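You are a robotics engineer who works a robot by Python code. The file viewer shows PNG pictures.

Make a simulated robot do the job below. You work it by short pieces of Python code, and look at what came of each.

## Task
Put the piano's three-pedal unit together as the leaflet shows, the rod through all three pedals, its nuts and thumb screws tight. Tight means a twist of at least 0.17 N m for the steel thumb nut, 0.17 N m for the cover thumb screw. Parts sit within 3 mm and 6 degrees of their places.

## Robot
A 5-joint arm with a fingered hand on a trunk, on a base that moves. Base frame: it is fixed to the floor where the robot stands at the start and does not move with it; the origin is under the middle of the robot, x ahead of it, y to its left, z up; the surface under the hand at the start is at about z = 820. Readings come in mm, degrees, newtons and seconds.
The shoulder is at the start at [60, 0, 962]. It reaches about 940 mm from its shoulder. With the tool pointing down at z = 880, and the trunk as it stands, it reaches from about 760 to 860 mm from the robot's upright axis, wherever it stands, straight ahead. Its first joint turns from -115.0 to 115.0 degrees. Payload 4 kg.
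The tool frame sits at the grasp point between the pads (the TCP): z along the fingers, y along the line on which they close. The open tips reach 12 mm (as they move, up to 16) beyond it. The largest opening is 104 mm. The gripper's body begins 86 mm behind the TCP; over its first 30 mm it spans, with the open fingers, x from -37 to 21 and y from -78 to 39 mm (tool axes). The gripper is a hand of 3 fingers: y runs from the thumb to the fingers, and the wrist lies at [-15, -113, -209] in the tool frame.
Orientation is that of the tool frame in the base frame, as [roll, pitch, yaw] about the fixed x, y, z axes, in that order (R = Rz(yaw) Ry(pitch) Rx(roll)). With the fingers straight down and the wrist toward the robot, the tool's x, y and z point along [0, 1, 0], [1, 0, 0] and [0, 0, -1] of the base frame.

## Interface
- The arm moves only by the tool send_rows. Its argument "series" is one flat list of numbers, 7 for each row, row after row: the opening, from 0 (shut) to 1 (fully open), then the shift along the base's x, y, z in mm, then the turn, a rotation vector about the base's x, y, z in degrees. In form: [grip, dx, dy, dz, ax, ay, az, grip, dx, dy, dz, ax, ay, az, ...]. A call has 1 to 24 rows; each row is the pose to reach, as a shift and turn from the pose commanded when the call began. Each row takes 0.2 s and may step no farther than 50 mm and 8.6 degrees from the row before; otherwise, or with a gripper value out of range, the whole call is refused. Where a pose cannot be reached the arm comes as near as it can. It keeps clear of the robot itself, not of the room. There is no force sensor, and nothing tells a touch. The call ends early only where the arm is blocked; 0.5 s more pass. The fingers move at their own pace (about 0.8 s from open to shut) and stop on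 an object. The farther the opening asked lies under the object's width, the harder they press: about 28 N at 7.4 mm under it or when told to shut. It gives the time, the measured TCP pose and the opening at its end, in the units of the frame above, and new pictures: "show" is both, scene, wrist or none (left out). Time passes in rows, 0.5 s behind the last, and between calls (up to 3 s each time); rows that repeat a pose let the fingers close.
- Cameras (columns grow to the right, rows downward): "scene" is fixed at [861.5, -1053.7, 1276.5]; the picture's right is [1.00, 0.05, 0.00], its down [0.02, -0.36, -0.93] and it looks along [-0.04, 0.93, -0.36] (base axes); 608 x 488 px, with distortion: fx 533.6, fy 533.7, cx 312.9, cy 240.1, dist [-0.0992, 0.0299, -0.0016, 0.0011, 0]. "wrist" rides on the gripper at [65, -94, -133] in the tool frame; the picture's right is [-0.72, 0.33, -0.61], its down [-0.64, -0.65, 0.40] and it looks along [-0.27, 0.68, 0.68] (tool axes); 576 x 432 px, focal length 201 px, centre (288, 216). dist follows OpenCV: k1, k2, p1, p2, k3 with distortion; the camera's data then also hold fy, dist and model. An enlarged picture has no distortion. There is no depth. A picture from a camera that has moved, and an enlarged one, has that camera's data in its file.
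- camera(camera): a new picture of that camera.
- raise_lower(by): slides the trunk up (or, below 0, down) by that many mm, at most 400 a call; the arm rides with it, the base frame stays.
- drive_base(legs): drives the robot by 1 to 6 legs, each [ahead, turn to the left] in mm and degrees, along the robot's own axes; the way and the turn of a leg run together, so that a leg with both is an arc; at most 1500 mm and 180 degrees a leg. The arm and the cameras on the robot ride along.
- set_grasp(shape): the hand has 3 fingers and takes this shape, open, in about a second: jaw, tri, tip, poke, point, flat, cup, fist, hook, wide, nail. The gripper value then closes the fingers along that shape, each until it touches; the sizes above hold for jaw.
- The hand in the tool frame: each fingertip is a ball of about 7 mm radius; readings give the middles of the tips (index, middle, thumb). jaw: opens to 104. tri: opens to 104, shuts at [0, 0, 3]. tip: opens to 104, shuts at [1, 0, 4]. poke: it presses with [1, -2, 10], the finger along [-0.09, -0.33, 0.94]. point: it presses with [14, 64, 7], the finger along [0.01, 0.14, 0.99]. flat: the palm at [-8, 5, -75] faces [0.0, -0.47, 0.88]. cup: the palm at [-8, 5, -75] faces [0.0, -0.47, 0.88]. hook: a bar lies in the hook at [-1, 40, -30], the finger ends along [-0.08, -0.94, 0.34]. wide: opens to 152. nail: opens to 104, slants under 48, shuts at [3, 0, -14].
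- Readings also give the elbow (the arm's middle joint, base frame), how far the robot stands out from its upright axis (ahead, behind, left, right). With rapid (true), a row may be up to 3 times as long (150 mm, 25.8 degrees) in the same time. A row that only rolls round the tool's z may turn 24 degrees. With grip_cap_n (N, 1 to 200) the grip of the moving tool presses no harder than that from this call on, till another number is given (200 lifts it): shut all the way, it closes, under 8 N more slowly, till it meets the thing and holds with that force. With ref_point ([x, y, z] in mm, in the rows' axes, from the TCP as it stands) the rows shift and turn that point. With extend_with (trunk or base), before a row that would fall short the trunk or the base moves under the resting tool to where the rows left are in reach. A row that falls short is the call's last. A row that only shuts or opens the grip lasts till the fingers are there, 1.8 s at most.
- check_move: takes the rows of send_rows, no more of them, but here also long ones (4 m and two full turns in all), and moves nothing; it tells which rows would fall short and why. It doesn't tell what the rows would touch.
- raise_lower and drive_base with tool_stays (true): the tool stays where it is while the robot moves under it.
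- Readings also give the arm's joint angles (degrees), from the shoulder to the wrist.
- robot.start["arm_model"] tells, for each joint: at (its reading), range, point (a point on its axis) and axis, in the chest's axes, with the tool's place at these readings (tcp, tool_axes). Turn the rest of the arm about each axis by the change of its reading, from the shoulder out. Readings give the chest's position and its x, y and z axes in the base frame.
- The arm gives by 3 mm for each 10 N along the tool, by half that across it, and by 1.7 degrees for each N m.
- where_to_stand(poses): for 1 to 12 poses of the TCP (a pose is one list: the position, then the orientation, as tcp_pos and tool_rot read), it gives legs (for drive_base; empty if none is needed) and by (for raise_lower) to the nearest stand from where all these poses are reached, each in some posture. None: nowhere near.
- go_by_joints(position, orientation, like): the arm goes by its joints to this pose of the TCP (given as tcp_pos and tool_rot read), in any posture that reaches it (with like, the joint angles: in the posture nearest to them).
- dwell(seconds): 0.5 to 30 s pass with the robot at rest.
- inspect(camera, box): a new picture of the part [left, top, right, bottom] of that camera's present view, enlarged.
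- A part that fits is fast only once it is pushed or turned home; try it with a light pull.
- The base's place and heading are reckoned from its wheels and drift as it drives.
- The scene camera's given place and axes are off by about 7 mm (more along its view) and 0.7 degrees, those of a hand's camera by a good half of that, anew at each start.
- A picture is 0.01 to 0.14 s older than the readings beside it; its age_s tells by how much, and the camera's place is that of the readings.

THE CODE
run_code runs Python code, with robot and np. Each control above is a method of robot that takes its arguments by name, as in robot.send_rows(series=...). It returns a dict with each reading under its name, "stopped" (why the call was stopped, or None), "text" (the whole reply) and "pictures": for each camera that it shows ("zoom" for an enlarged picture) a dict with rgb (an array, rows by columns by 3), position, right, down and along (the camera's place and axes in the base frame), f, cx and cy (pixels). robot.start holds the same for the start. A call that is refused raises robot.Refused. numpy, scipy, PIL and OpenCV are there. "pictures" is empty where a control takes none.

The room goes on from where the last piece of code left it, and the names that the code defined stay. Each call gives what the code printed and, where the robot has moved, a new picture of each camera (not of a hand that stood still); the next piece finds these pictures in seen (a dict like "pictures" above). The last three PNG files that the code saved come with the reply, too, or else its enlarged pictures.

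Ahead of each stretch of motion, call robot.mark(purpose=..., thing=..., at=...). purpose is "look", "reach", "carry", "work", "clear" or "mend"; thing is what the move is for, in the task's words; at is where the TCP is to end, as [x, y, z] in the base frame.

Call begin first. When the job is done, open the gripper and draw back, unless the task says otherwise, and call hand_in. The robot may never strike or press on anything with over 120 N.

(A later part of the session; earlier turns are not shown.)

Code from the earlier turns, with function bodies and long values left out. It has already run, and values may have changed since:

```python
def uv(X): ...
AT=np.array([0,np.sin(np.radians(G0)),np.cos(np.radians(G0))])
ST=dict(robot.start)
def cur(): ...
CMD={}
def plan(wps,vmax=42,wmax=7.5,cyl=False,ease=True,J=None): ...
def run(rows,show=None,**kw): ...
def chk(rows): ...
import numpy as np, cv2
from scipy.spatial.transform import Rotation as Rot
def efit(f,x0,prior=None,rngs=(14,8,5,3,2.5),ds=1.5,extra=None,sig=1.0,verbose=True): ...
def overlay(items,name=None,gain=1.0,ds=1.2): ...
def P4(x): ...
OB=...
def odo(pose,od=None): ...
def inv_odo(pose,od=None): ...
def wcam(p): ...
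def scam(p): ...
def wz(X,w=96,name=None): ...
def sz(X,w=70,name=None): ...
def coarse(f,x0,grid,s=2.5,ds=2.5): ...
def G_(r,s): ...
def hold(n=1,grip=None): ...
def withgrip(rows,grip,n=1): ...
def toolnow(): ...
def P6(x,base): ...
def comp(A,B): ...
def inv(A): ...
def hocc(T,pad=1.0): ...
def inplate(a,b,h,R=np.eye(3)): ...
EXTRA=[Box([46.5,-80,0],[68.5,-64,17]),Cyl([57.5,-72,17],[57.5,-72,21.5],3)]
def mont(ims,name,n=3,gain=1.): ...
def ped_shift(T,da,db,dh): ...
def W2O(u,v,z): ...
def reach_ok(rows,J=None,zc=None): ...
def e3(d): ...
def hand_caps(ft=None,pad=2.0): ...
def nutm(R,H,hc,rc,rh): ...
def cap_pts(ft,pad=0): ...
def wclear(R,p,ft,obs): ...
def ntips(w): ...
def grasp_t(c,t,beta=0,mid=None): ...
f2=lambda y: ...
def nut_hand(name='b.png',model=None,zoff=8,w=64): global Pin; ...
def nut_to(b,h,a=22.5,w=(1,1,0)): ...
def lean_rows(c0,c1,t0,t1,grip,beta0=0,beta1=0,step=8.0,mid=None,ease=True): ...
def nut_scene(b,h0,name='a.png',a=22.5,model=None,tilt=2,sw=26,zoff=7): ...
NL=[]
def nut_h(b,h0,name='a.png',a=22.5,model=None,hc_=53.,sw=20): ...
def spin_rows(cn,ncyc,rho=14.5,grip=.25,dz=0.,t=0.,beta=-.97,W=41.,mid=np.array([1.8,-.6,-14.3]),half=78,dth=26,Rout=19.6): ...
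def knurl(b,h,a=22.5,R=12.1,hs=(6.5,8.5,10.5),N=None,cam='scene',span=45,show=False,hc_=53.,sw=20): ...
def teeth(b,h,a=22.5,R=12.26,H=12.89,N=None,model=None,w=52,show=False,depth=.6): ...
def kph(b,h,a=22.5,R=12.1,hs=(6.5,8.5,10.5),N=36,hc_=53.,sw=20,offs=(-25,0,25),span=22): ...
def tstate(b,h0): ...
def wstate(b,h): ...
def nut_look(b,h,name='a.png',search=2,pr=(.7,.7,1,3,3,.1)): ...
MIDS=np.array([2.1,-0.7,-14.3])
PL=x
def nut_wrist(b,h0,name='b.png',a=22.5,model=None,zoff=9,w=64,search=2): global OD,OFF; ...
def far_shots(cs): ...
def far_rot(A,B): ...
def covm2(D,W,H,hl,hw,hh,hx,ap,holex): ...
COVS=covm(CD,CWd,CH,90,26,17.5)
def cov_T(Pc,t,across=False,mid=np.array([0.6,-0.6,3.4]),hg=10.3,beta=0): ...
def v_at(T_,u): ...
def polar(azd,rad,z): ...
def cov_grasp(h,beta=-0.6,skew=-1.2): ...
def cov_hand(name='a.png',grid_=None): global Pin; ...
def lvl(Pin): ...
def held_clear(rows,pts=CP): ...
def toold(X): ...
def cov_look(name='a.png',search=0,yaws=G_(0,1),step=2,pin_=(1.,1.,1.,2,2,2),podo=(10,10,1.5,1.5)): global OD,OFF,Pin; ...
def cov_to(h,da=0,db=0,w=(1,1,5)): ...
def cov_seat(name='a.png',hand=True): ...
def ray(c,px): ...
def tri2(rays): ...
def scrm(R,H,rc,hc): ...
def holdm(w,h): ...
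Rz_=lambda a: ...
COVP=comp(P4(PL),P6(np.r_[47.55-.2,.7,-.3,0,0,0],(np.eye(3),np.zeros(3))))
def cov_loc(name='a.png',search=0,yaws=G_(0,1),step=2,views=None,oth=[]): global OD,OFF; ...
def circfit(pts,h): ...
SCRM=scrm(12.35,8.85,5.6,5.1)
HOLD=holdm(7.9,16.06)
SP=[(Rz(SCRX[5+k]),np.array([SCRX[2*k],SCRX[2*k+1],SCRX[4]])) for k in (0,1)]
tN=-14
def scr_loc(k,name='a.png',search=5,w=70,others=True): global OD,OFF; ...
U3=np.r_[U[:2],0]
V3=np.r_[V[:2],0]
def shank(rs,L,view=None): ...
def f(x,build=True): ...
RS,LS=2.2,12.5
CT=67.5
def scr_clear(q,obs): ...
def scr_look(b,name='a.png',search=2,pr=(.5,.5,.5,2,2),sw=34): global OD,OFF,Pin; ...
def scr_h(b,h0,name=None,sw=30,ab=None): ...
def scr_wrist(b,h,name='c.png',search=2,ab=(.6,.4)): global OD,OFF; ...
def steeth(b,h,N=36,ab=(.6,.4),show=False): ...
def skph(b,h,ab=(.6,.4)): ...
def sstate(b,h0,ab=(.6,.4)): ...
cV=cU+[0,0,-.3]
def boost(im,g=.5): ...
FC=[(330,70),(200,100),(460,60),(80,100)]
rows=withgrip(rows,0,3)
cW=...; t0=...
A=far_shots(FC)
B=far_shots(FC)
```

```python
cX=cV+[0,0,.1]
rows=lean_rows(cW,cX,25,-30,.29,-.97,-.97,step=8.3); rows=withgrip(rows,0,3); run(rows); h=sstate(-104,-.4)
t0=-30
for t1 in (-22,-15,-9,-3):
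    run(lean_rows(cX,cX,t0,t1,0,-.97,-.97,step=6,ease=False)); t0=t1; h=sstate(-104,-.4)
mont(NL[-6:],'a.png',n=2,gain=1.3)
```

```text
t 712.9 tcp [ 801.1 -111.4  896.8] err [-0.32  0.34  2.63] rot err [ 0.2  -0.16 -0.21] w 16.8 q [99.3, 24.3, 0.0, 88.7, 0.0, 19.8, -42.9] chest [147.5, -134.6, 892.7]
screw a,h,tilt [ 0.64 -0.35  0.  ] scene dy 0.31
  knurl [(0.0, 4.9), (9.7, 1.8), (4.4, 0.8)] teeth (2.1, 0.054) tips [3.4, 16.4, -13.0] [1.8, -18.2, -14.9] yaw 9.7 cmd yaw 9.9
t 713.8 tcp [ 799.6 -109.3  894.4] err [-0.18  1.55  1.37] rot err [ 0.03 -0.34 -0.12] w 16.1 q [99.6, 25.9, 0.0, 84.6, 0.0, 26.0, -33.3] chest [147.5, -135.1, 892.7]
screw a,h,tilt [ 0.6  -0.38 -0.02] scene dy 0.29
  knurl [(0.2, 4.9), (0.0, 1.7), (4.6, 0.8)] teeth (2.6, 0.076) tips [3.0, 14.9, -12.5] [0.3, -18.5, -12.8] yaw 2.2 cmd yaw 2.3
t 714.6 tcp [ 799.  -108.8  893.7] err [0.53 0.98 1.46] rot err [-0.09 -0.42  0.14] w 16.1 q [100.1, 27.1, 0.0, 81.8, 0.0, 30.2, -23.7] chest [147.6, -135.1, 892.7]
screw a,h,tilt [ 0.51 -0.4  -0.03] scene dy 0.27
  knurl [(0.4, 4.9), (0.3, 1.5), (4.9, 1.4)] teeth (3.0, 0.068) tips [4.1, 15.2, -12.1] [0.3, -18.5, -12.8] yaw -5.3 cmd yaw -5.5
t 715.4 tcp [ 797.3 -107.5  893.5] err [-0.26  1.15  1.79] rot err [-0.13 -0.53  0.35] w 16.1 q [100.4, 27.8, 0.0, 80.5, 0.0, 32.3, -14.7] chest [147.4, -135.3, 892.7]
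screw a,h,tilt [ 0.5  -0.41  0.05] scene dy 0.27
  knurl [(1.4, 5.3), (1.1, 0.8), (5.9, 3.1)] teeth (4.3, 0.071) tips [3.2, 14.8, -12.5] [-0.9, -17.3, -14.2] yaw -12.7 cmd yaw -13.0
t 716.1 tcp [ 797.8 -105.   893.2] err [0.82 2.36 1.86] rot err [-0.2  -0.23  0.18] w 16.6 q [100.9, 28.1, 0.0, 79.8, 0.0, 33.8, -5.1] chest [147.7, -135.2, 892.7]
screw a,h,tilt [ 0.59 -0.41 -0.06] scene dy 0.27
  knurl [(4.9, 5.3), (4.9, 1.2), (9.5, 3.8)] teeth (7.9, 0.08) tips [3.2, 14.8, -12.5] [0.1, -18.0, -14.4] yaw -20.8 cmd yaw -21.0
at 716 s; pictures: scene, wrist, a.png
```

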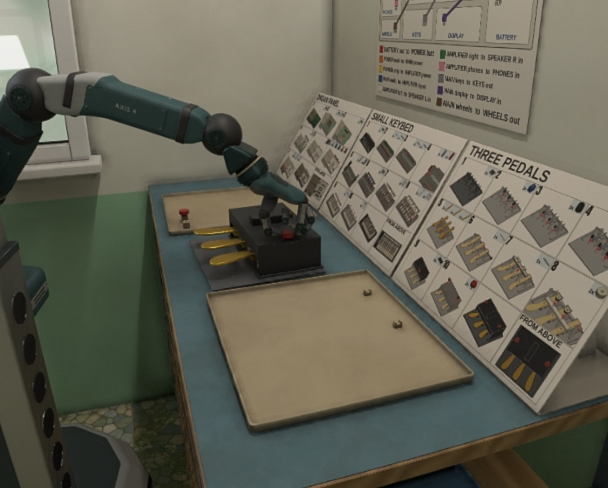

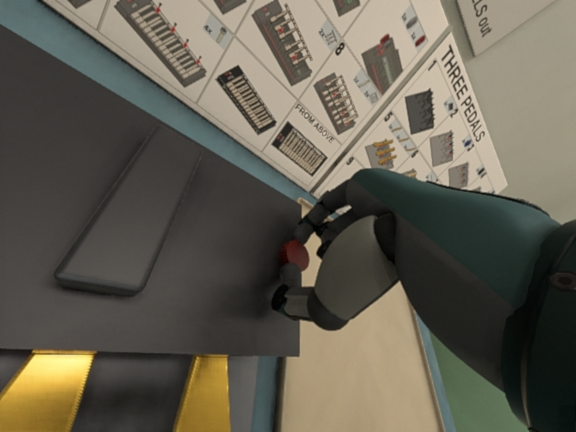

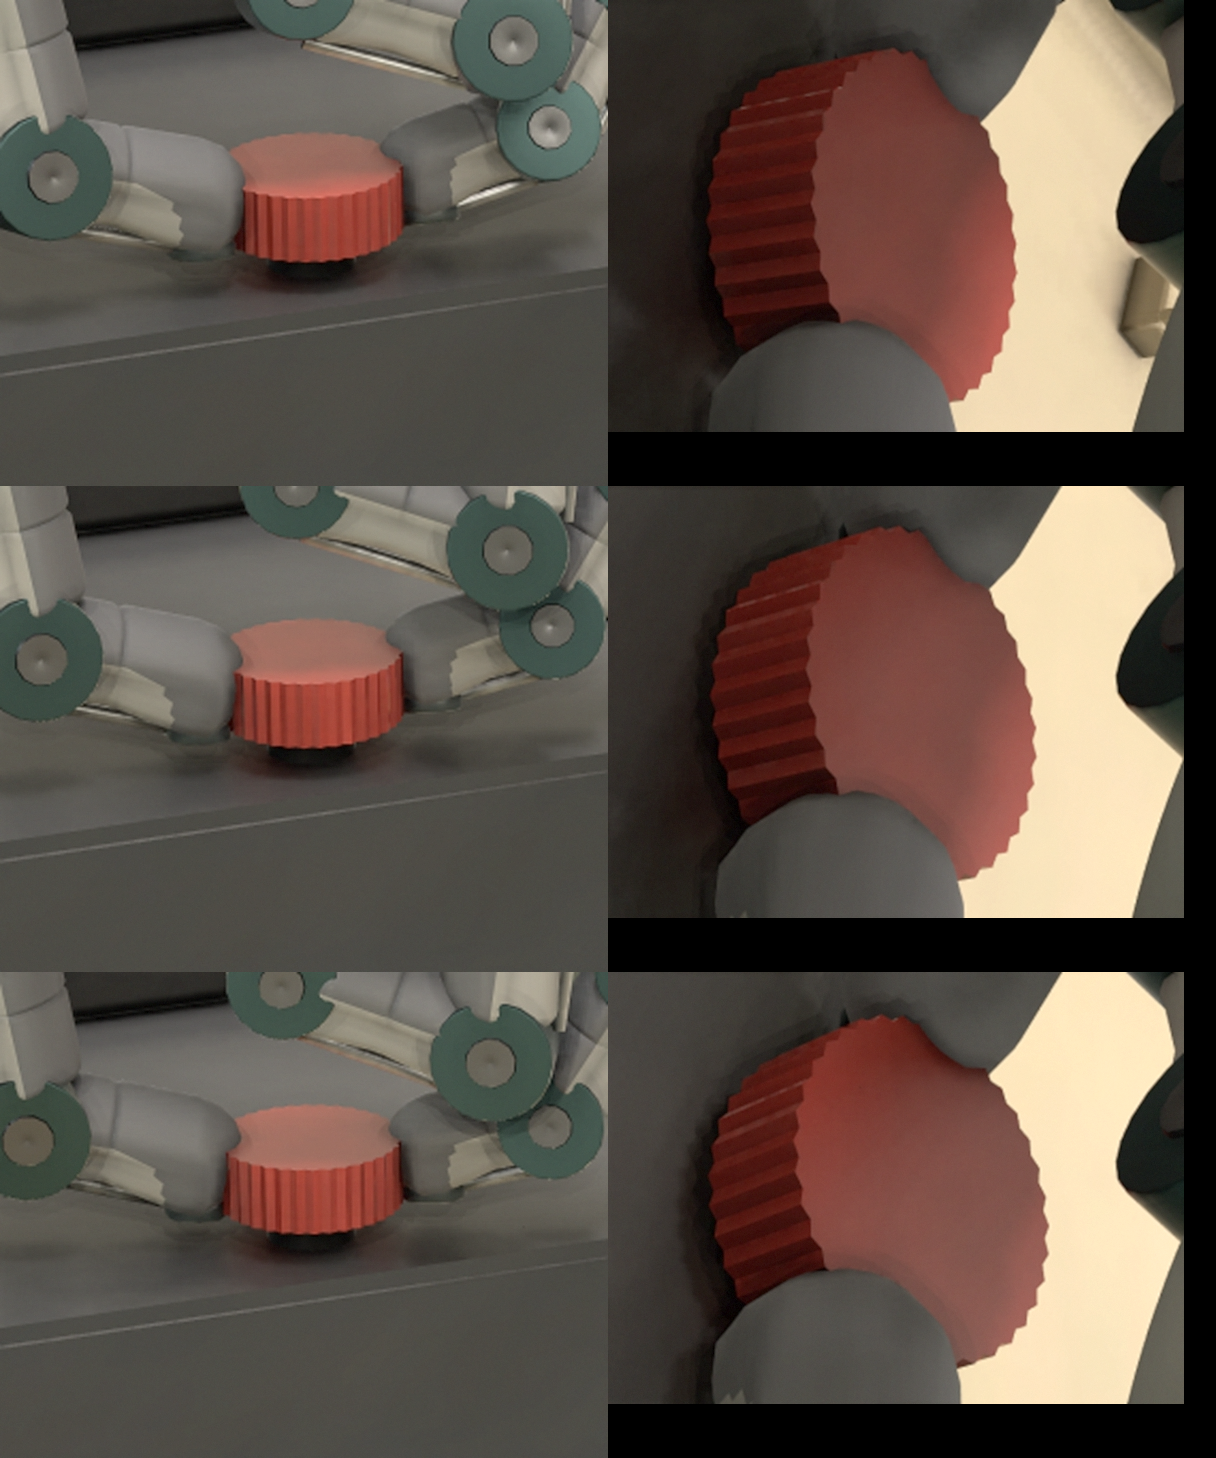

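```python
for t1 in (3,9,15):
    run(lean_rows(cX,cX,t0,t1,0,-.97,-.97,step=6,ease=False)); t0=t1; h=sstate(-104,-.4)
mont(NL[-6:],'a.png',n=2,gain=1.3)
```

```text
t 716.8 tcp [ 798.6 -103.9  893.2] err [1.82 2.08 2.08] rot err [-0.27 -0.5   0.53] w 16.3 q [101.2, 27.6, 0.0, 80.9, 0.0, 32.9, 4.5] chest [147.6, -134.8, 892.7]
screw a,h,tilt [ 0.54 -0.39  0.04] scene dy 0.28
  knurl [(7.2, 4.2), (6.1, 0.2), (1.8, 3.2)] teeth (9.6, 0.062) tips [2.4, 16.2, -13.3] [2.6, -18.3, -13.8] yaw -28.7 cmd yaw -29.2
t 717.4 tcp [ 797.6 -101.8  892.8] err [0.61 2.82 1.75] rot err [-0.45 -0.51  0.64] w 16.4 q [101.6, 26.8, 0.0, 82.8, 0.0, 30.9, 13.8] chest [147.9, -134.5, 892.7]
screw a,h,tilt [ 0.44 -0.38  0.25] scene dy 0.29
  knurl [(8.4, 2.9), (3.4, 0.2), (3.1, 3.6)] teeth (1.2, 0.084) tips [2.4, 16.2, -13.3] [2.2, -18.0, -15.0] yaw -36.5 cmd yaw -37.2
t 718.1 tcp [ 798.4 -100.9  892.7] err [0.83 2.46 1.55] rot err [-0.46 -0.33  0.71] w 16.6 q [101.9, 25.7, 0.0, 85.4, 0.0, 28.0, 22.8] chest [147.9, -134.7, 892.7]
screw a,h,tilt [ 0.37 -0.46  0.62] scene dy 0.29
  knurl [(1.9, 2.0), (6.5, 1.8), (6.3, 4.4)] teeth (4.2, 0.07) tips [2.4, 16.2, -13.3] [1.4, -16.6, -15.1] yaw -43.9 cmd yaw -44.6
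at 718 s; pictures: scene, wrist, a.png
```

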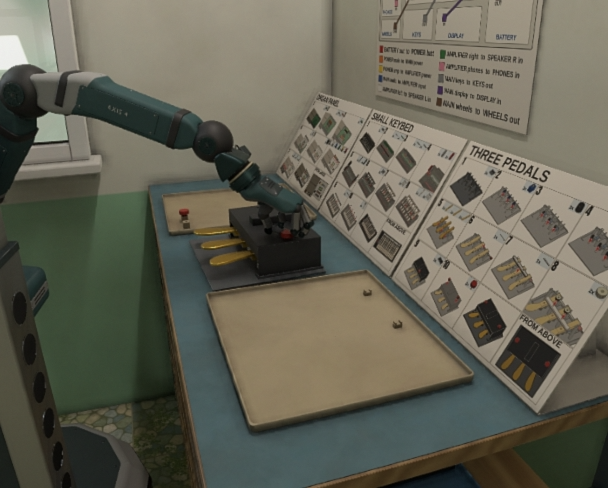

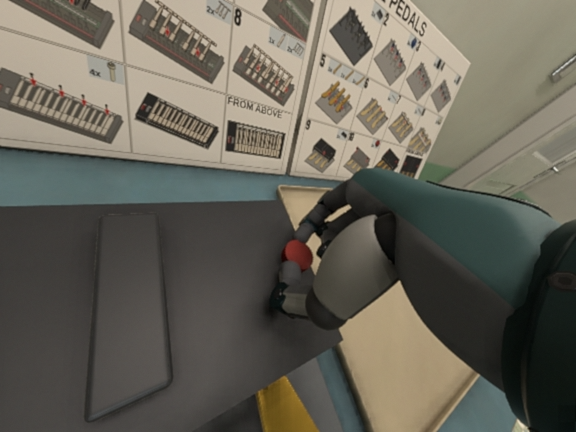

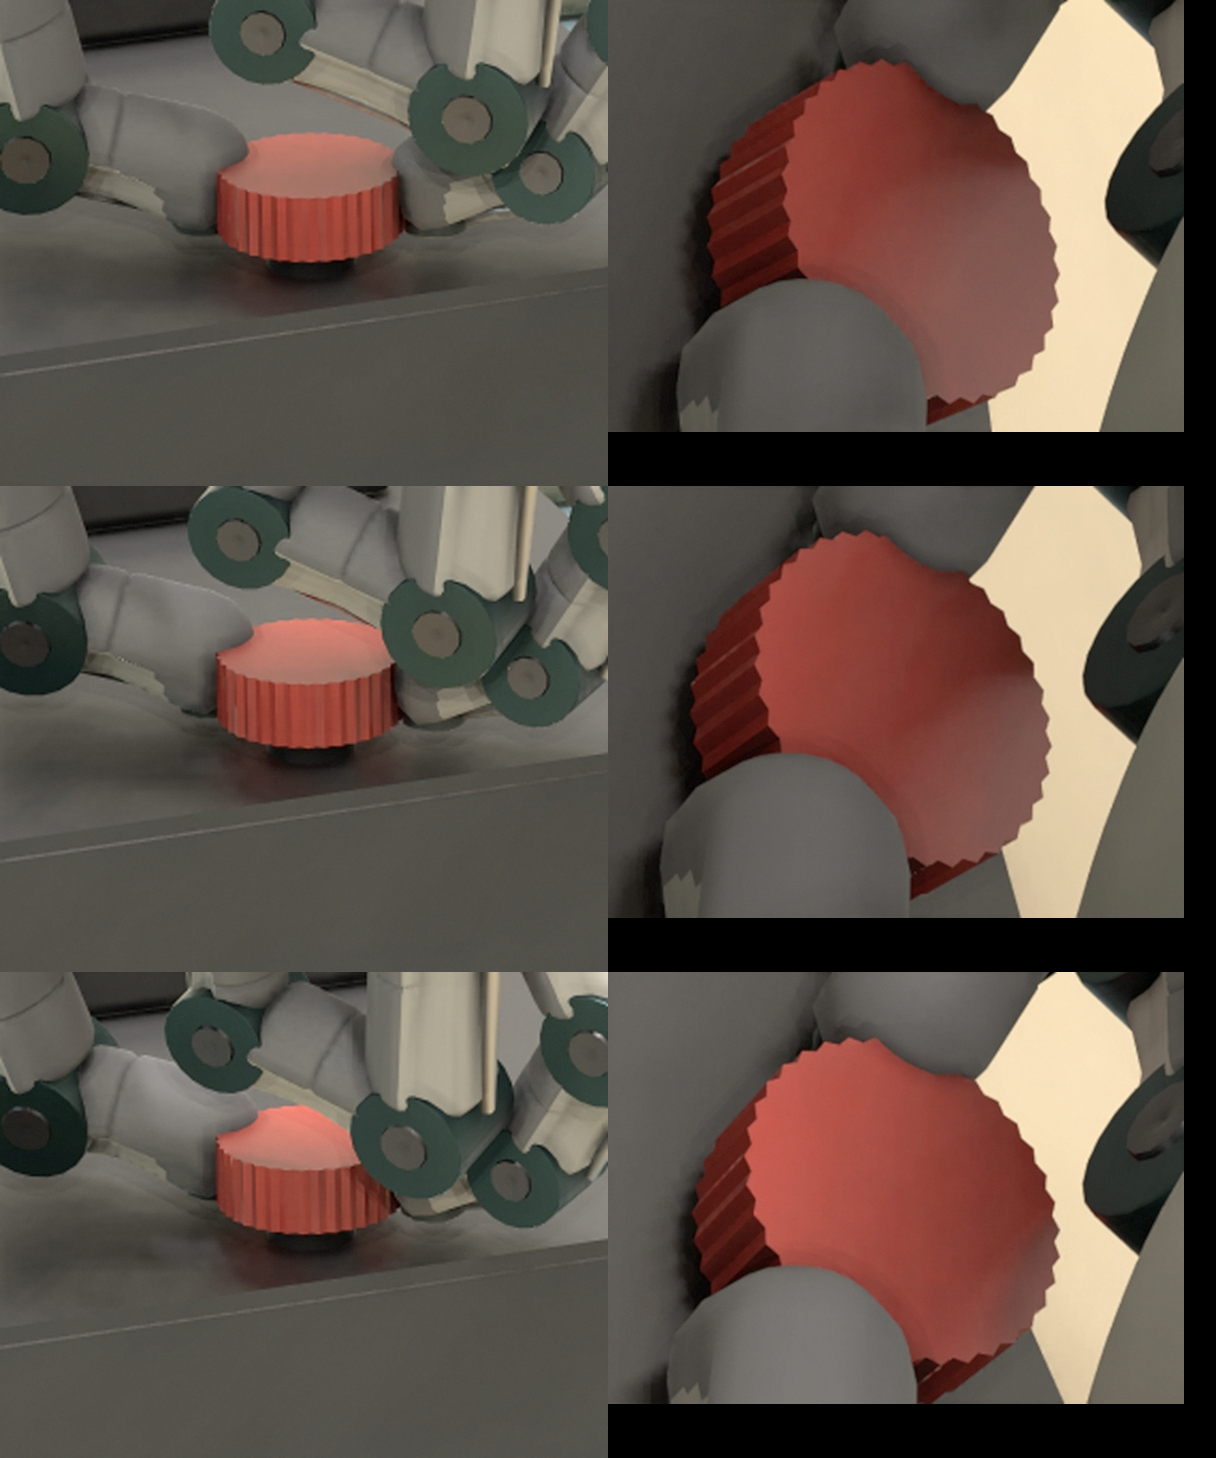

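```python
FC=[(330,60),(200,100),(420,110),(80,100)]
A=far_shots(FC); R_l=cur()[1]; p_l=cur()[0]; ql=list(ST['joint angles'])
robot.mark(purpose='clear',thing='cover thumb screw',at=[float(v) for v in CMD['p']+[0,0,25]])
run(hold(2,.34),grip_cap_n=6); B=far_shots(FC); w=far_rot(A,B); h=sstate(-104,-.4)
print('by readings',np.degrees(Rot.from_matrix(R_l@cur()[1].T).as_rotvec()),p_l-cur()[0],np.array(ql)-ST['joint angles'],'roll axis',CMD['R']@AT,'pinch axis',CMD['R'][:,1])
mont(NL[-2:],'a.png',n=2,gain=1.3)
```

```text
t 719.5 tcp [ 797.7 -104.2  891.2] err [ 0.13 -0.84  0.05] rot err [ 0.1  -0.04 -0.07] w 36.2 q [102.1, 25.7, 0.0, 85.5, 0.0, 28.2, 23.6] chest [147.7, -134.6, 892.7]
  shift px [-25.2  -35.11] 36 dir [ 0.44 -0.55 -0.7 ]
  shift px [-24.39 -11.  ] 40 dir [ 0.44 -0.55 -0.7 ]
  shift px [-11.69 -39.38] 33 dir [ 0.44 -0.55 -0.7 ]
  shift px [-5.25 15.94] 38 dir [ 0.44 -0.55 -0.7 ]
hand was turned by (deg, base axes) [-0.85 -0.19  1.37]
screw a,h,tilt [ 0.49 -0.34  0.02] scene dy 0.29
  knurl [(0.1, 1.0), (5.7, 2.0), (5.3, 2.5)] teeth (2.1, 0.062) tips [1.8, 25.4, -14.0] [1.5, -25.7, -15.3] yaw -44.7 cmd yaw -44.6
by readings [-0.56 -0.29  0.77] [0.7 3.3 1.5] [-0.2  0.   0.  -0.1  0.  -0.2 -0.8] roll axis [ 0.65 -0.06 -0.76] pinch axis [ 0.92 -0.4   0.02]
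at 720 s; pictures: scene, wrist, a.png
```

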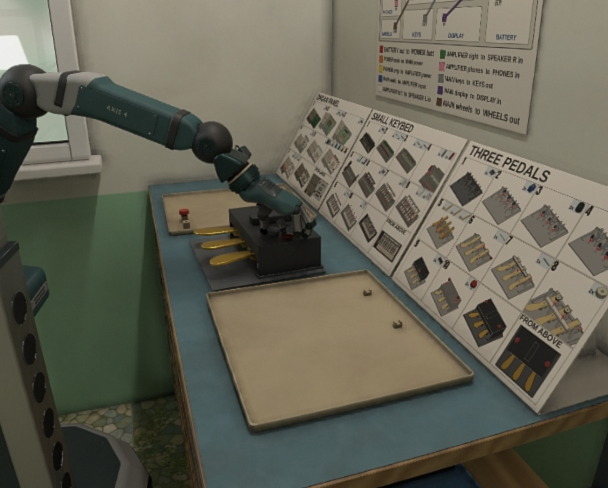

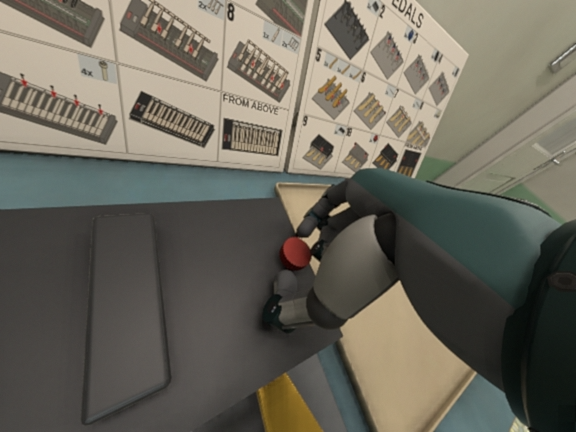

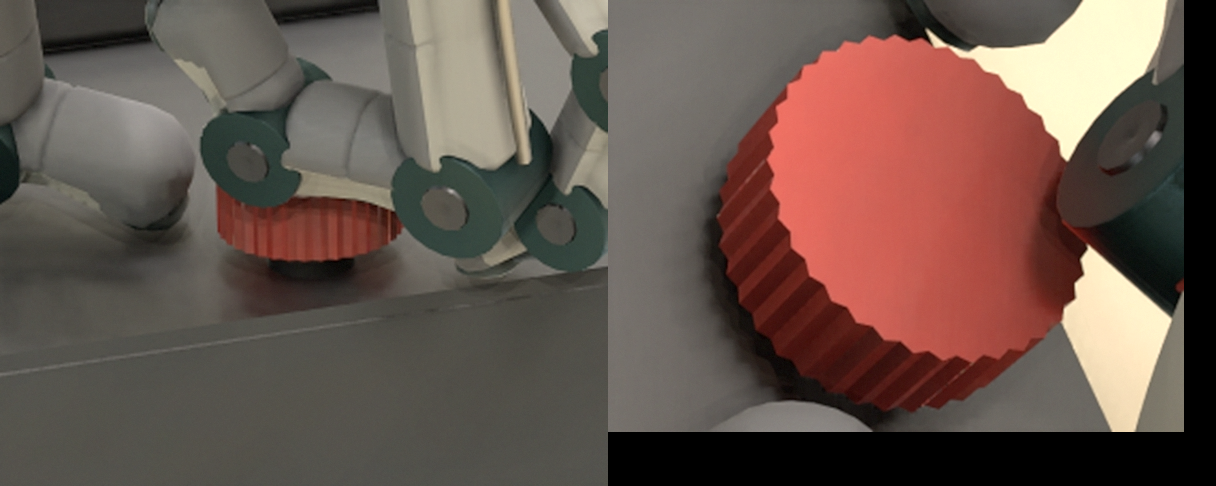

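```python
SR=comp(COVP,(np.eye(3),np.array([.6,-103.6,67.4]))); OBP=[(OB+EXTRA,P4(PL)),(COVS,COVP),(SCRM,SR),(HOLD,SP[0])]; OBS=OBP+[(SCRM+HOLD,SP[1])]
OD=np.array([19.3,-17.3,-1.7,-2.96]); OFF=np.array([1.2,-1.0,1.3])
s1=odo(SP[1])[1]; p,g,r,R=grasp_t(s1+[0,0,9.5+28],tN,beta=-.5,mid=MIDS)
robot.mark(purpose='reach',thing='cover thumb screw',at=[float(v) for v in p+[0,0,-28]])
g0,r0=CMD['g'],CMD['r']
rows=plan([(CMD['p']+[0,0,26],g0,r0,.34),(W2O(650,-300,945),g0-1,r0-12,.34),(W2O(580,-140,943),g,r+6,.34),(W2O(528,-2,897),g,r,.34),(p+OFF,g,r,.34)],vmax=42); print(len(rows),chk(rows),reach_ok(rows),[wclear(q[2],q[1],ntips(35),OBS)[0] for q in rows])
run(rows); print(ST['fingertips'],ST['width'])
T=scr_loc(1); print(scr_h(-104,-.4,'b.png'),skph(-104,-.4))
```

```text
wrist dist 393 567 q2 [-4, 25] q4max 124 q6 [17, 34]
15 ['every row is in reach'] True [12.7, 34.9, 46.7, 42.5, 39.7, 39.6, 49.5, 55.7, 54.8, 61.9, 86.0, 87.3, 60.1, 34.7, 20.4]
t 723.0 tcp [527.3 193.3 866. ] err [-0.3   0.05  0.31] rot err [ 0.08 -0.19  0.03] w 36.0 q [62.5, -0.9, 0.0, 123.6, 0.0, 17.5, -22.3] chest [147.6, -134.6, 892.7]
[[1.8, 25.4, -14.0], [-8.2, -4.5, -47.1], [1.5, -25.7, -15.3]] 36.0
fit [(301, 0.69)] sd [0.19 0.03 0.2 ]
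OD [ 18.45 -17.81  -1.92] [-0.85 -0.51 -0.22]
OFF [ 1.51 -1.53 -0.27] tips rel (table axes) [array([22.65, 15.13, 39.33]), array([-19.73, -13.45,  40.13])]
screw a,h,tilt [ 0.57 -0.16 -0.06] scene dy 0.36
-0.15736776194420288 [(0.9, 2.1), (0.7, 0.9), (5.4, 0.9)]
at 723 s; pictures: scene, wrist, a.png, b.png
```

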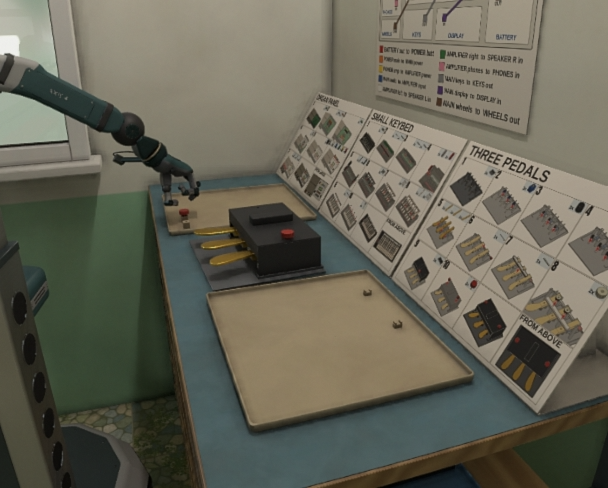

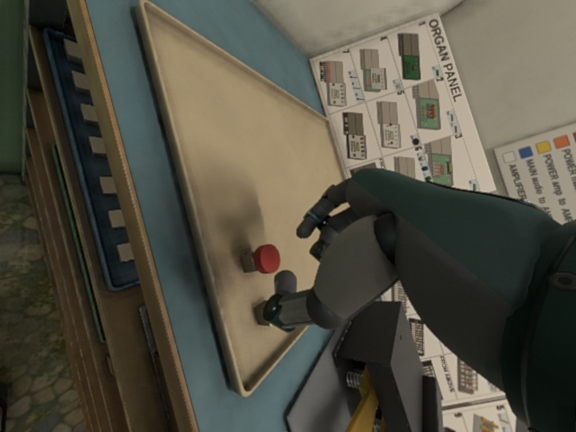

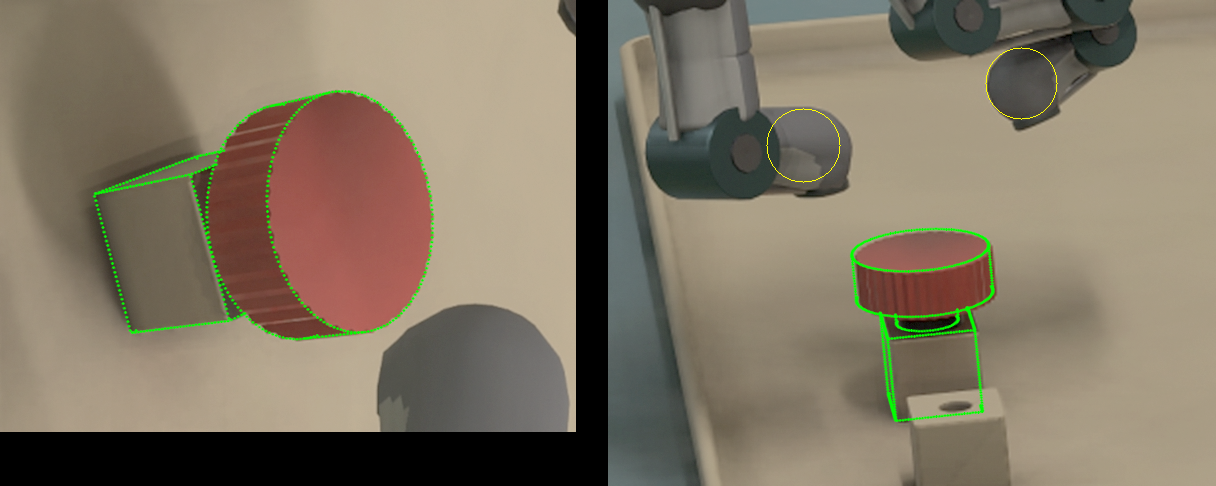

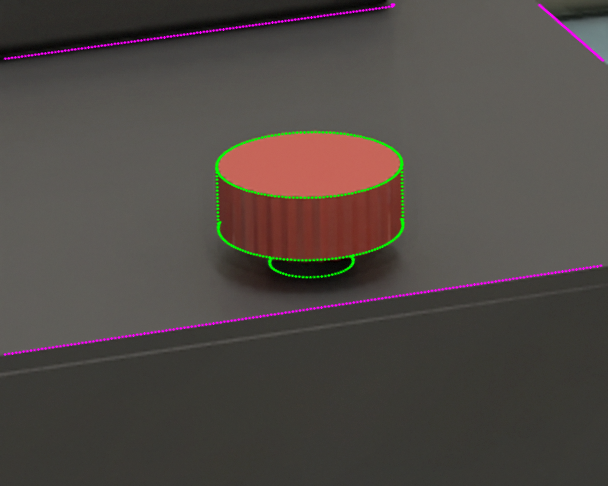

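```python
d=-1.6*U3-0.8*V3
rows=plan([(CMD['p']+d+[0,0,-14],g,r,.34),(CMD['p']+d+[0,0,-30.6],g,r,.34)],vmax=10); run(rows); print(ST['fingertips'],ST['width'])
T=scr_loc(1,search=2)
```

```text
t 724.3 tcp [526.3 192.1 835.8] err [-0.1   0.17  0.71] rot err [ 0.08 -0.19 -0.02] w 36.0 q [62.6, 1.4, 0.0, 126.5, 0.0, 12.4, -22.3] chest [147.5, -134.6, 892.7]
[[1.8, 25.4, -14.0], [-8.2, -4.5, -47.1], [1.5, -25.7, -15.3]] 36.0
fit [(277, 0.68)] sd [0.19 0.04 0.16]
OD [ 18.22 -19.61  -2.45] [-0.24 -1.79 -0.54]
OFF [ 2.04 -0.3  -0.12] tips rel (table axes) [array([21.08, 14.81,  9.09]), array([-21.42, -13.59,   9.95])]
at 724 s; pictures: scene, wrist, a.png
```

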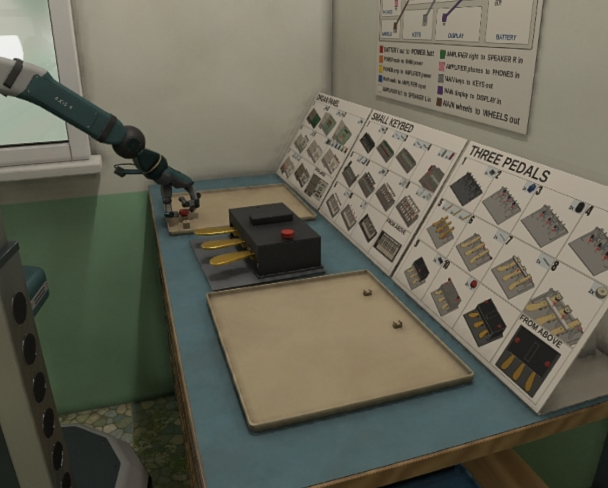

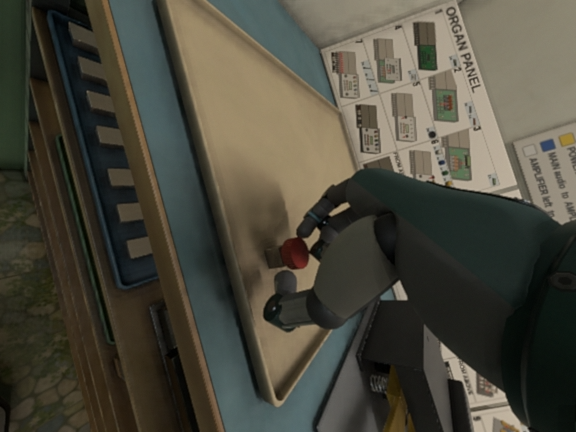

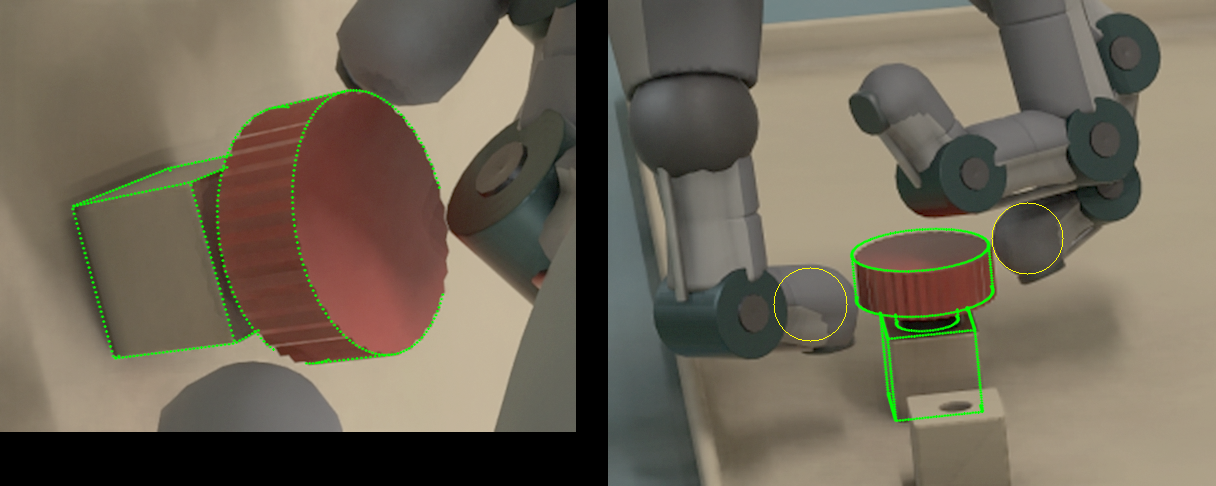

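```python
Pin=comp(inv(T),odo((np.eye(3),SP[1][1]))); print(Pin[1])
run(hold(3,0),grip_cap_n=6); print(ST['fingertips'],ST['width'])
assert 16<ST['width']<22
robot.mark(purpose='carry',thing='cover thumb screw',at=[float(v) for v in inplate(47.5,104,66)[1]])
rows=plan([(CMD['p']+[0,0,30],g,r,0)],vmax=7); run(rows); print(ST['fingertips'],ST['width'])
T=toolnow(); H=comp(T,Pin); zw=wz(H[1],70); zs=sz(inv_odo(H)[1],26); cwz,csz=wcam(zw),scam(zs); H1=inv_odo(H)
mw=SCRM+shank(RS,LS,H[0].T@(cwz['o']-H[1])); ms=SCRM+shank(RS,LS,H1[0].T@(csz['o']-H1[1]))
def f(x):
    Hh=comp(H,P6(np.r_[x[:5],0],(np.eye(3),np.zeros(3)))); ds_=csz['R'][:,0]*x[5]+csz['R'][:,1]*x[6]; Hs=inv_odo(Hh); Hs=(Hs[0],Hs[1]+ds_); Ts=inv_odo(T)
    return [(cwz,mw,Hh,[hocc(T,.7)]),(csz,ms,Hs,[(hand_caps(None,.7),(Ts[0],Ts[1]+ds_))])]
x=np.zeros(7); x=coarse(lambda x:f(x)[:1],x,{0:G_(2,.5),1:G_(2,.5)},s=3,ds=1); x=coarse(lambda x:f(x)[1:],x,{5:G_(2,.5),6:G_(2,.5)},s=3,ds=1)
x=efit(f,x,np.array([1,1,1,4,4,2,2]),rngs=(10,6,4,3),ds=.4); print(x); mont(overlay(f(x),ds=.4),'a.png')
Hh=f(x)[0][2]; print('tilt',np.degrees(np.arcsin(uv(Hh[0][:,2])[:2])),'in tool',comp(inv(T),Hh)[1])
```

```text
[ 3.38 -0.44 -5.27]
t 726.2 tcp [526.3 192.1 836. ] err [-0.1   0.17  0.91] rot err [ 0.14 -0.11 -0.02] w 18.5 q [62.6, 1.4, 0.0, 126.5, 0.0, 12.4, -22.3] chest [147.6, -134.6, 892.7]
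[[3.3, 15.3, -13.9], [-9.0, -3.7, -55.8], [2.6, -18.5, -14.5]] 18.5
t 727.7 tcp [524.9 192.8 866.8] err [-1.5   0.87  1.71] rot err [ 0.08 -0.19 -0.02] w 18.4 q [62.6, -1.3, 0.0, 124.1, 0.0, 17.4, -22.3] chest [147.6, -134.6, 892.7]
[[3.3, 15.3, -13.9], [-9.0, -3.0, -59.7], [2.6, -18.5, -14.5]] 18.4
fit [(267, 0.74), (351, 0.38)] sd [0.21 0.05 0.16 0.11 0.13 0.24 0.14]
[-0.26 -0.39  0.02 -1.43 -0.24  0.11  1.92]
tilt [0.39 1.37] in tool [ 3.37 -0.91 -5.29]
at 728 s; pictures: scene, wrist, a.png
```

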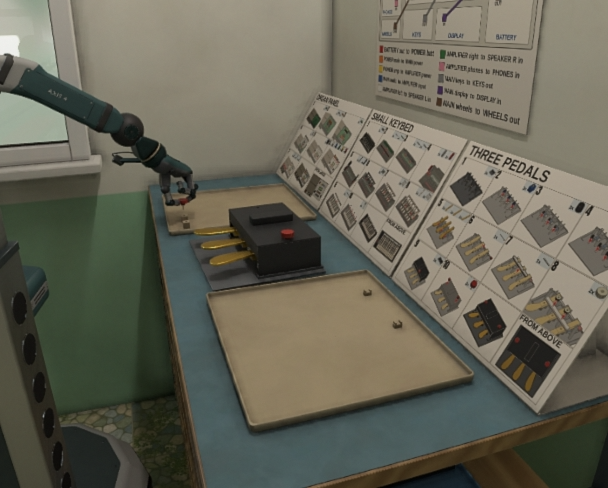

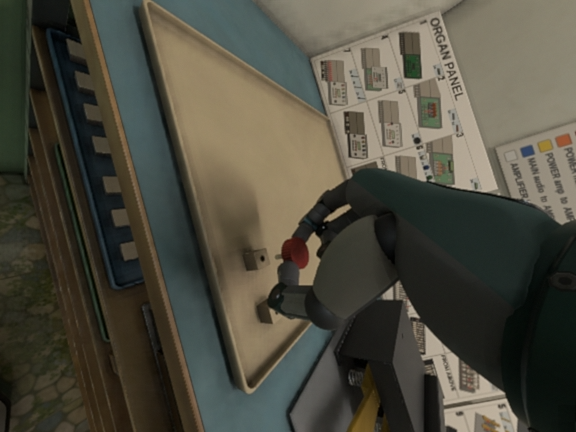

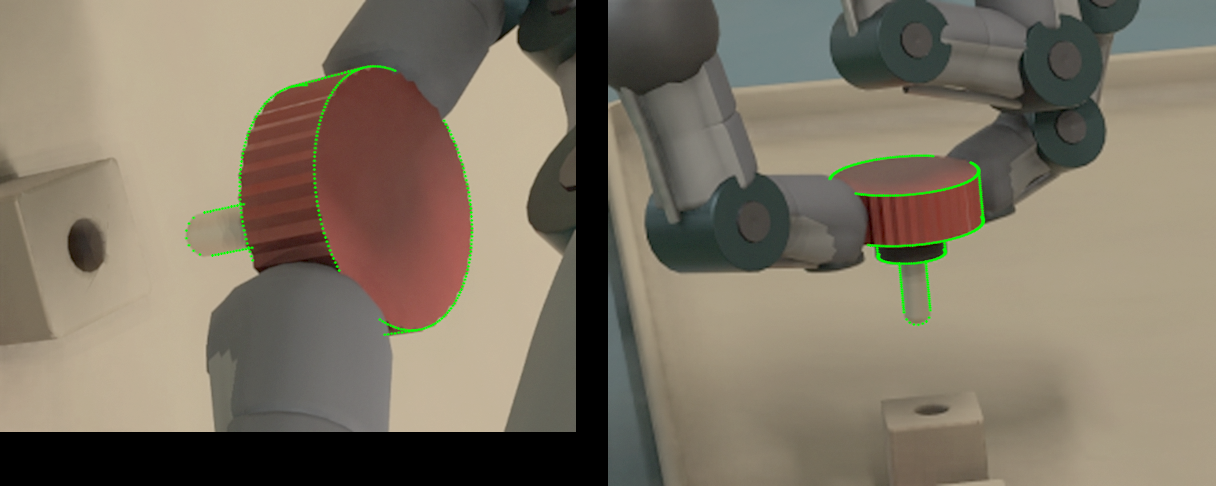

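```python
Pin=comp(inv(T),Hh)
OD=np.array([20.6,-19.3,-.8,-2.96]); OFF=np.array([.3,-.5,.3])
w3=nut_to(106,CT+LS+24,a=46); w4=nut_to(105,CT+LS+4.5,a=47.9); print(w4,CMD['g'],CMD['r']); g,r=w4[1:]
rows=plan([(W2O(545,-8,905),CMD['g'],CMD['r'],0),(W2O(620,-88,935),g,r,0),(w3[0],g,r,0),(w4[0]+[0,0,8],g,r,0),w4+(0,)],vmax=32)
rows=rows[:-1]+[(0,w4[0]+[0,0,4],rows[-1][2],g,r),rows[-1]]
print(len(rows),chk(rows),reach_ok(rows),[wclear(q[2],q[1],ntips(18),OBP)[0] for q in rows],[scr_clear(q,OBP) for q in rows])
run(rows); print(ST['fingertips'],ST['width'])
T=scr_look(104,search=3,pr=(1,1,1,2,2))
```

```text
(array([724.25,  86.03, 907.73]), np.float64(40.426687694662654), np.float64(-20.380618340588605)) 39.679203541460765 -22.26453374232502
wrist dist 402 535 q2 [-2, 18] q4max 122 q6 [20, 31]
11 ['every row is in reach'] True [51.4, 71.1, 84.7, 99.2, 78.6, 60.3, 47.8, 42.4, 31.4, 23.0, 19.0] [46.6, 60.7, 75.2, 93.1, 76.9, 56.1, 37.4, 27.9, 16.9, 8.5, 4.5]
t 730.4 tcp [724.8  86.3 907.1] err [ 0.55  0.27 -0.63] rot err [ 0.05 -0.18 -0.09] w 18.5 q [82.0, 17.6, 0.0, 93.5, 0.0, 28.4, -20.5] chest [147.7, -134.6, 892.7]
[[3.4, 15.9, -13.5], [-9.1, -2.0, -59.4], [2.6, -18.5, -14.5]] 18.5
fit [(107, 0.86), (1155, 0.71), (157, 0.82), (211, 0.43), (332, 0.39)] sd [0.28 0.07 0.08 0.06 0.12 0.05 0.08 0.17 0.16 0.08 0.02]
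OD [ 22.51 -19.23  -1.09  -2.45] [ 1.91  0.07 -0.29  0.51] in hand [ 0.57 -0.13 -0.01  0.41 -0.81] scene [0.39 0.18]
OFF [ 0.24 -0.84  1.41] tip rel hole [1.75 0.25 3.67] seat height [ 1.53  0.32 16.17] tilt a,b [-1.    0.32] in tool [ 2.85 -0.69 -5.15] w 18.5
at 730 s; pictures: scene, wrist, a.png
```

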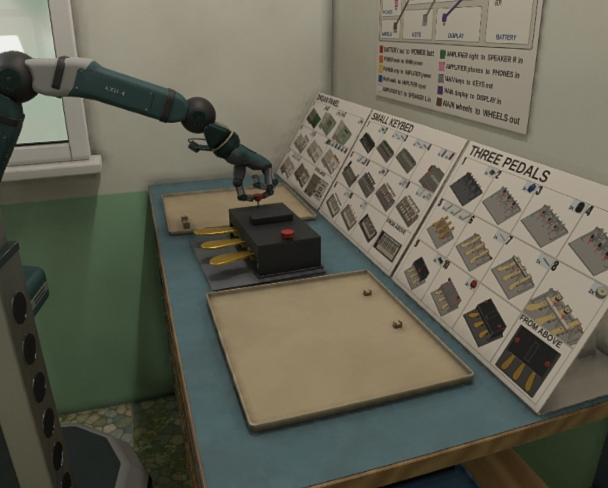

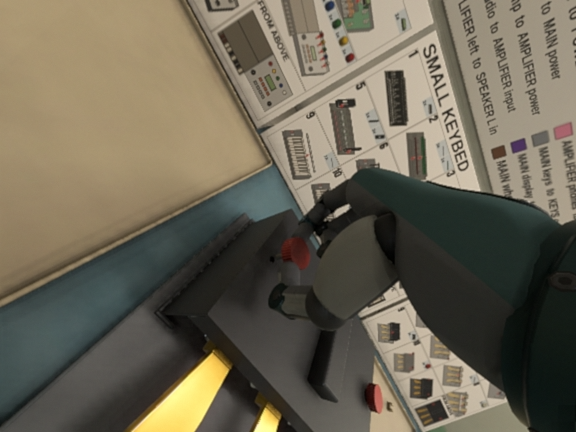

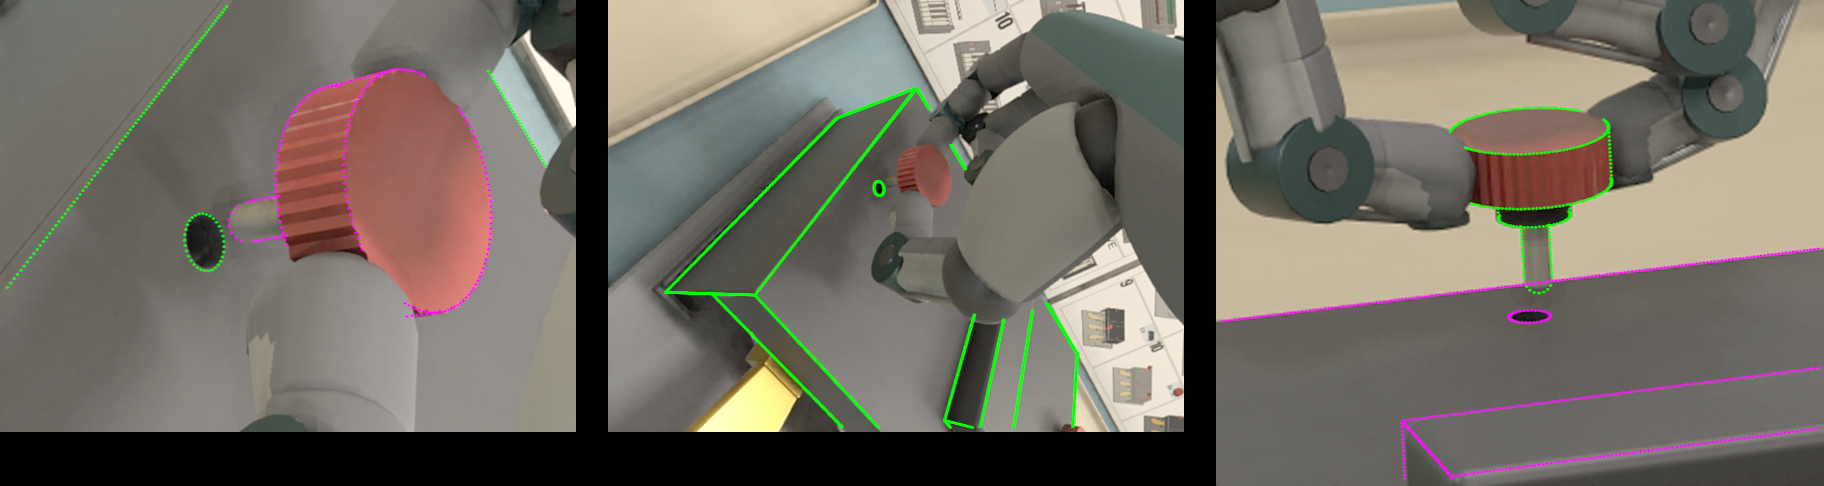

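```python
g,r=CMD['g'],CMD['r']
rows=plan([(ped_shift(None,-.8,0,-1.8),g,r,0),(ped_shift(None,-.8,0,-4.0),g,r,0)],vmax=1.6,ease=False); print(len(rows)); run(rows)
T=scr_look(104,search=2)
```

```text
3
t 731.3 tcp [722.9  86.4 903.1] err [-0.6   0.66 -0.63] rot err [ 0.  -0.1 -0. ] w 18.5 q [82.0, 17.6, 0.0, 94.1, 0.0, 27.7, -20.4] chest [147.7, -134.5, 892.7]
fit [(105, 0.15), (1094, 0.69), (158, 0.82), (211, 0.44), (334, 0.41)] sd [0.24 0.06 0.08 0.05 0.11 0.04 0.08 0.15 0.16 0.08 0.02]
OD [ 19.29 -19.85  -1.15  -3.05] [-3.22 -0.62 -0.06 -0.59] in hand [-0.11 -0.05  0.08 -0.07  0.01] scene [0.43 0.17]
OFF [ 0.86 -0.11  0.95] tip rel hole [ 0.53 -0.26  0.26] seat height [ 0.31 -0.21 12.76] tilt a,b [-0.99  0.25] in tool [ 2.89 -0.8  -5.24] w 18.5
at 731 s; pictures: scene, wrist, a.png
```

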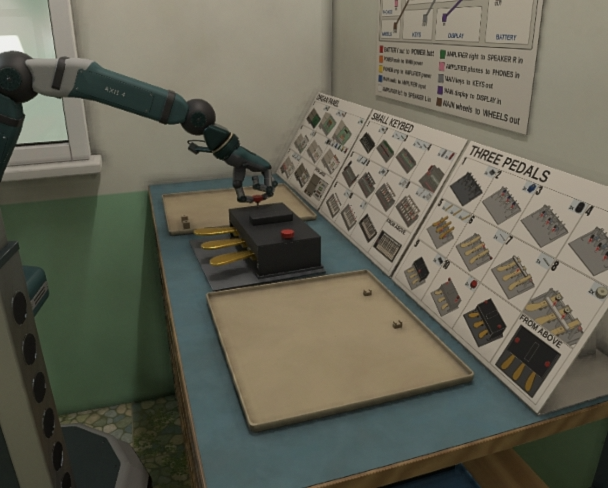

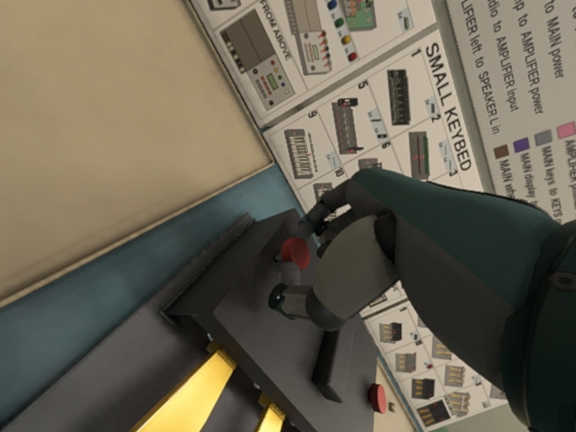

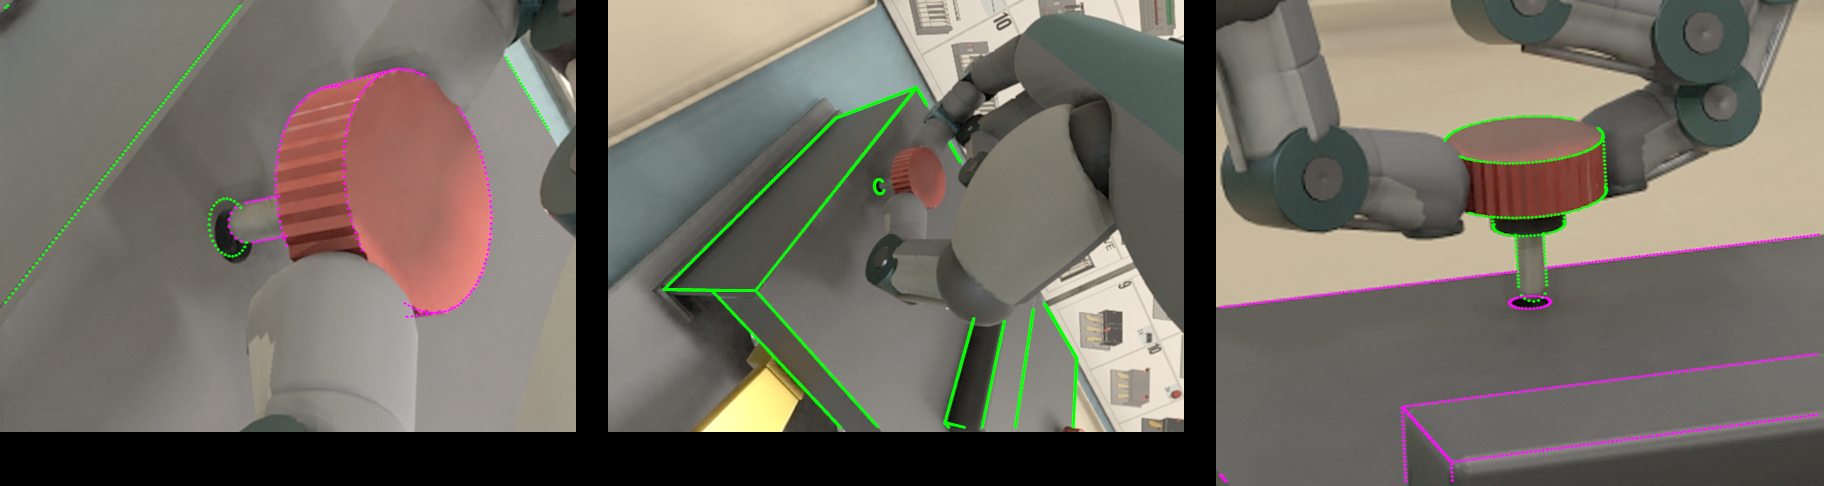

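```python
rows=plan([(ped_shift(None,.15,-.1,-7.0),g,r,0)],vmax=1.6,ease=False); print(len(rows)); run(rows)
T=scr_look(104,search=2,pr=(.5,.5,1,2,2))
```

```text
5
t 732.6 tcp [723.2  86.6 898.1] err [-0.48  0.9   1.37] rot err [ 0.05 -0.18  0.04] w 18.5 q [81.9, 18.0, 0.0, 94.7, 0.0, 26.8, -20.4] chest [147.6, -134.6, 892.7]
fit [(74, 0.59), (1080, 0.41), (136, 0.86), (192, 0.42), (342, 0.43)] sd [0.25 0.05 0.09 0.05 0.11 0.06 0.09 0.21 0.18 0.06 0.02]
OD [ 18.77 -20.22  -1.25  -3.17] [-0.53 -0.37 -0.11 -0.12] in hand [ 0.46 -0.02 -0.11 -0.47 -0.98] scene [0.59 0.21]
OFF [ 1.3  -1.43  0.65] tip rel hole [ 1.19  0.72 -6.43] seat height [0.91 1.02 6.06] tilt a,b [-1.29  1.39] in tool [ 2.54 -0.55 -5.05] w 18.5
at 733 s; pictures: scene, wrist, a.png
```

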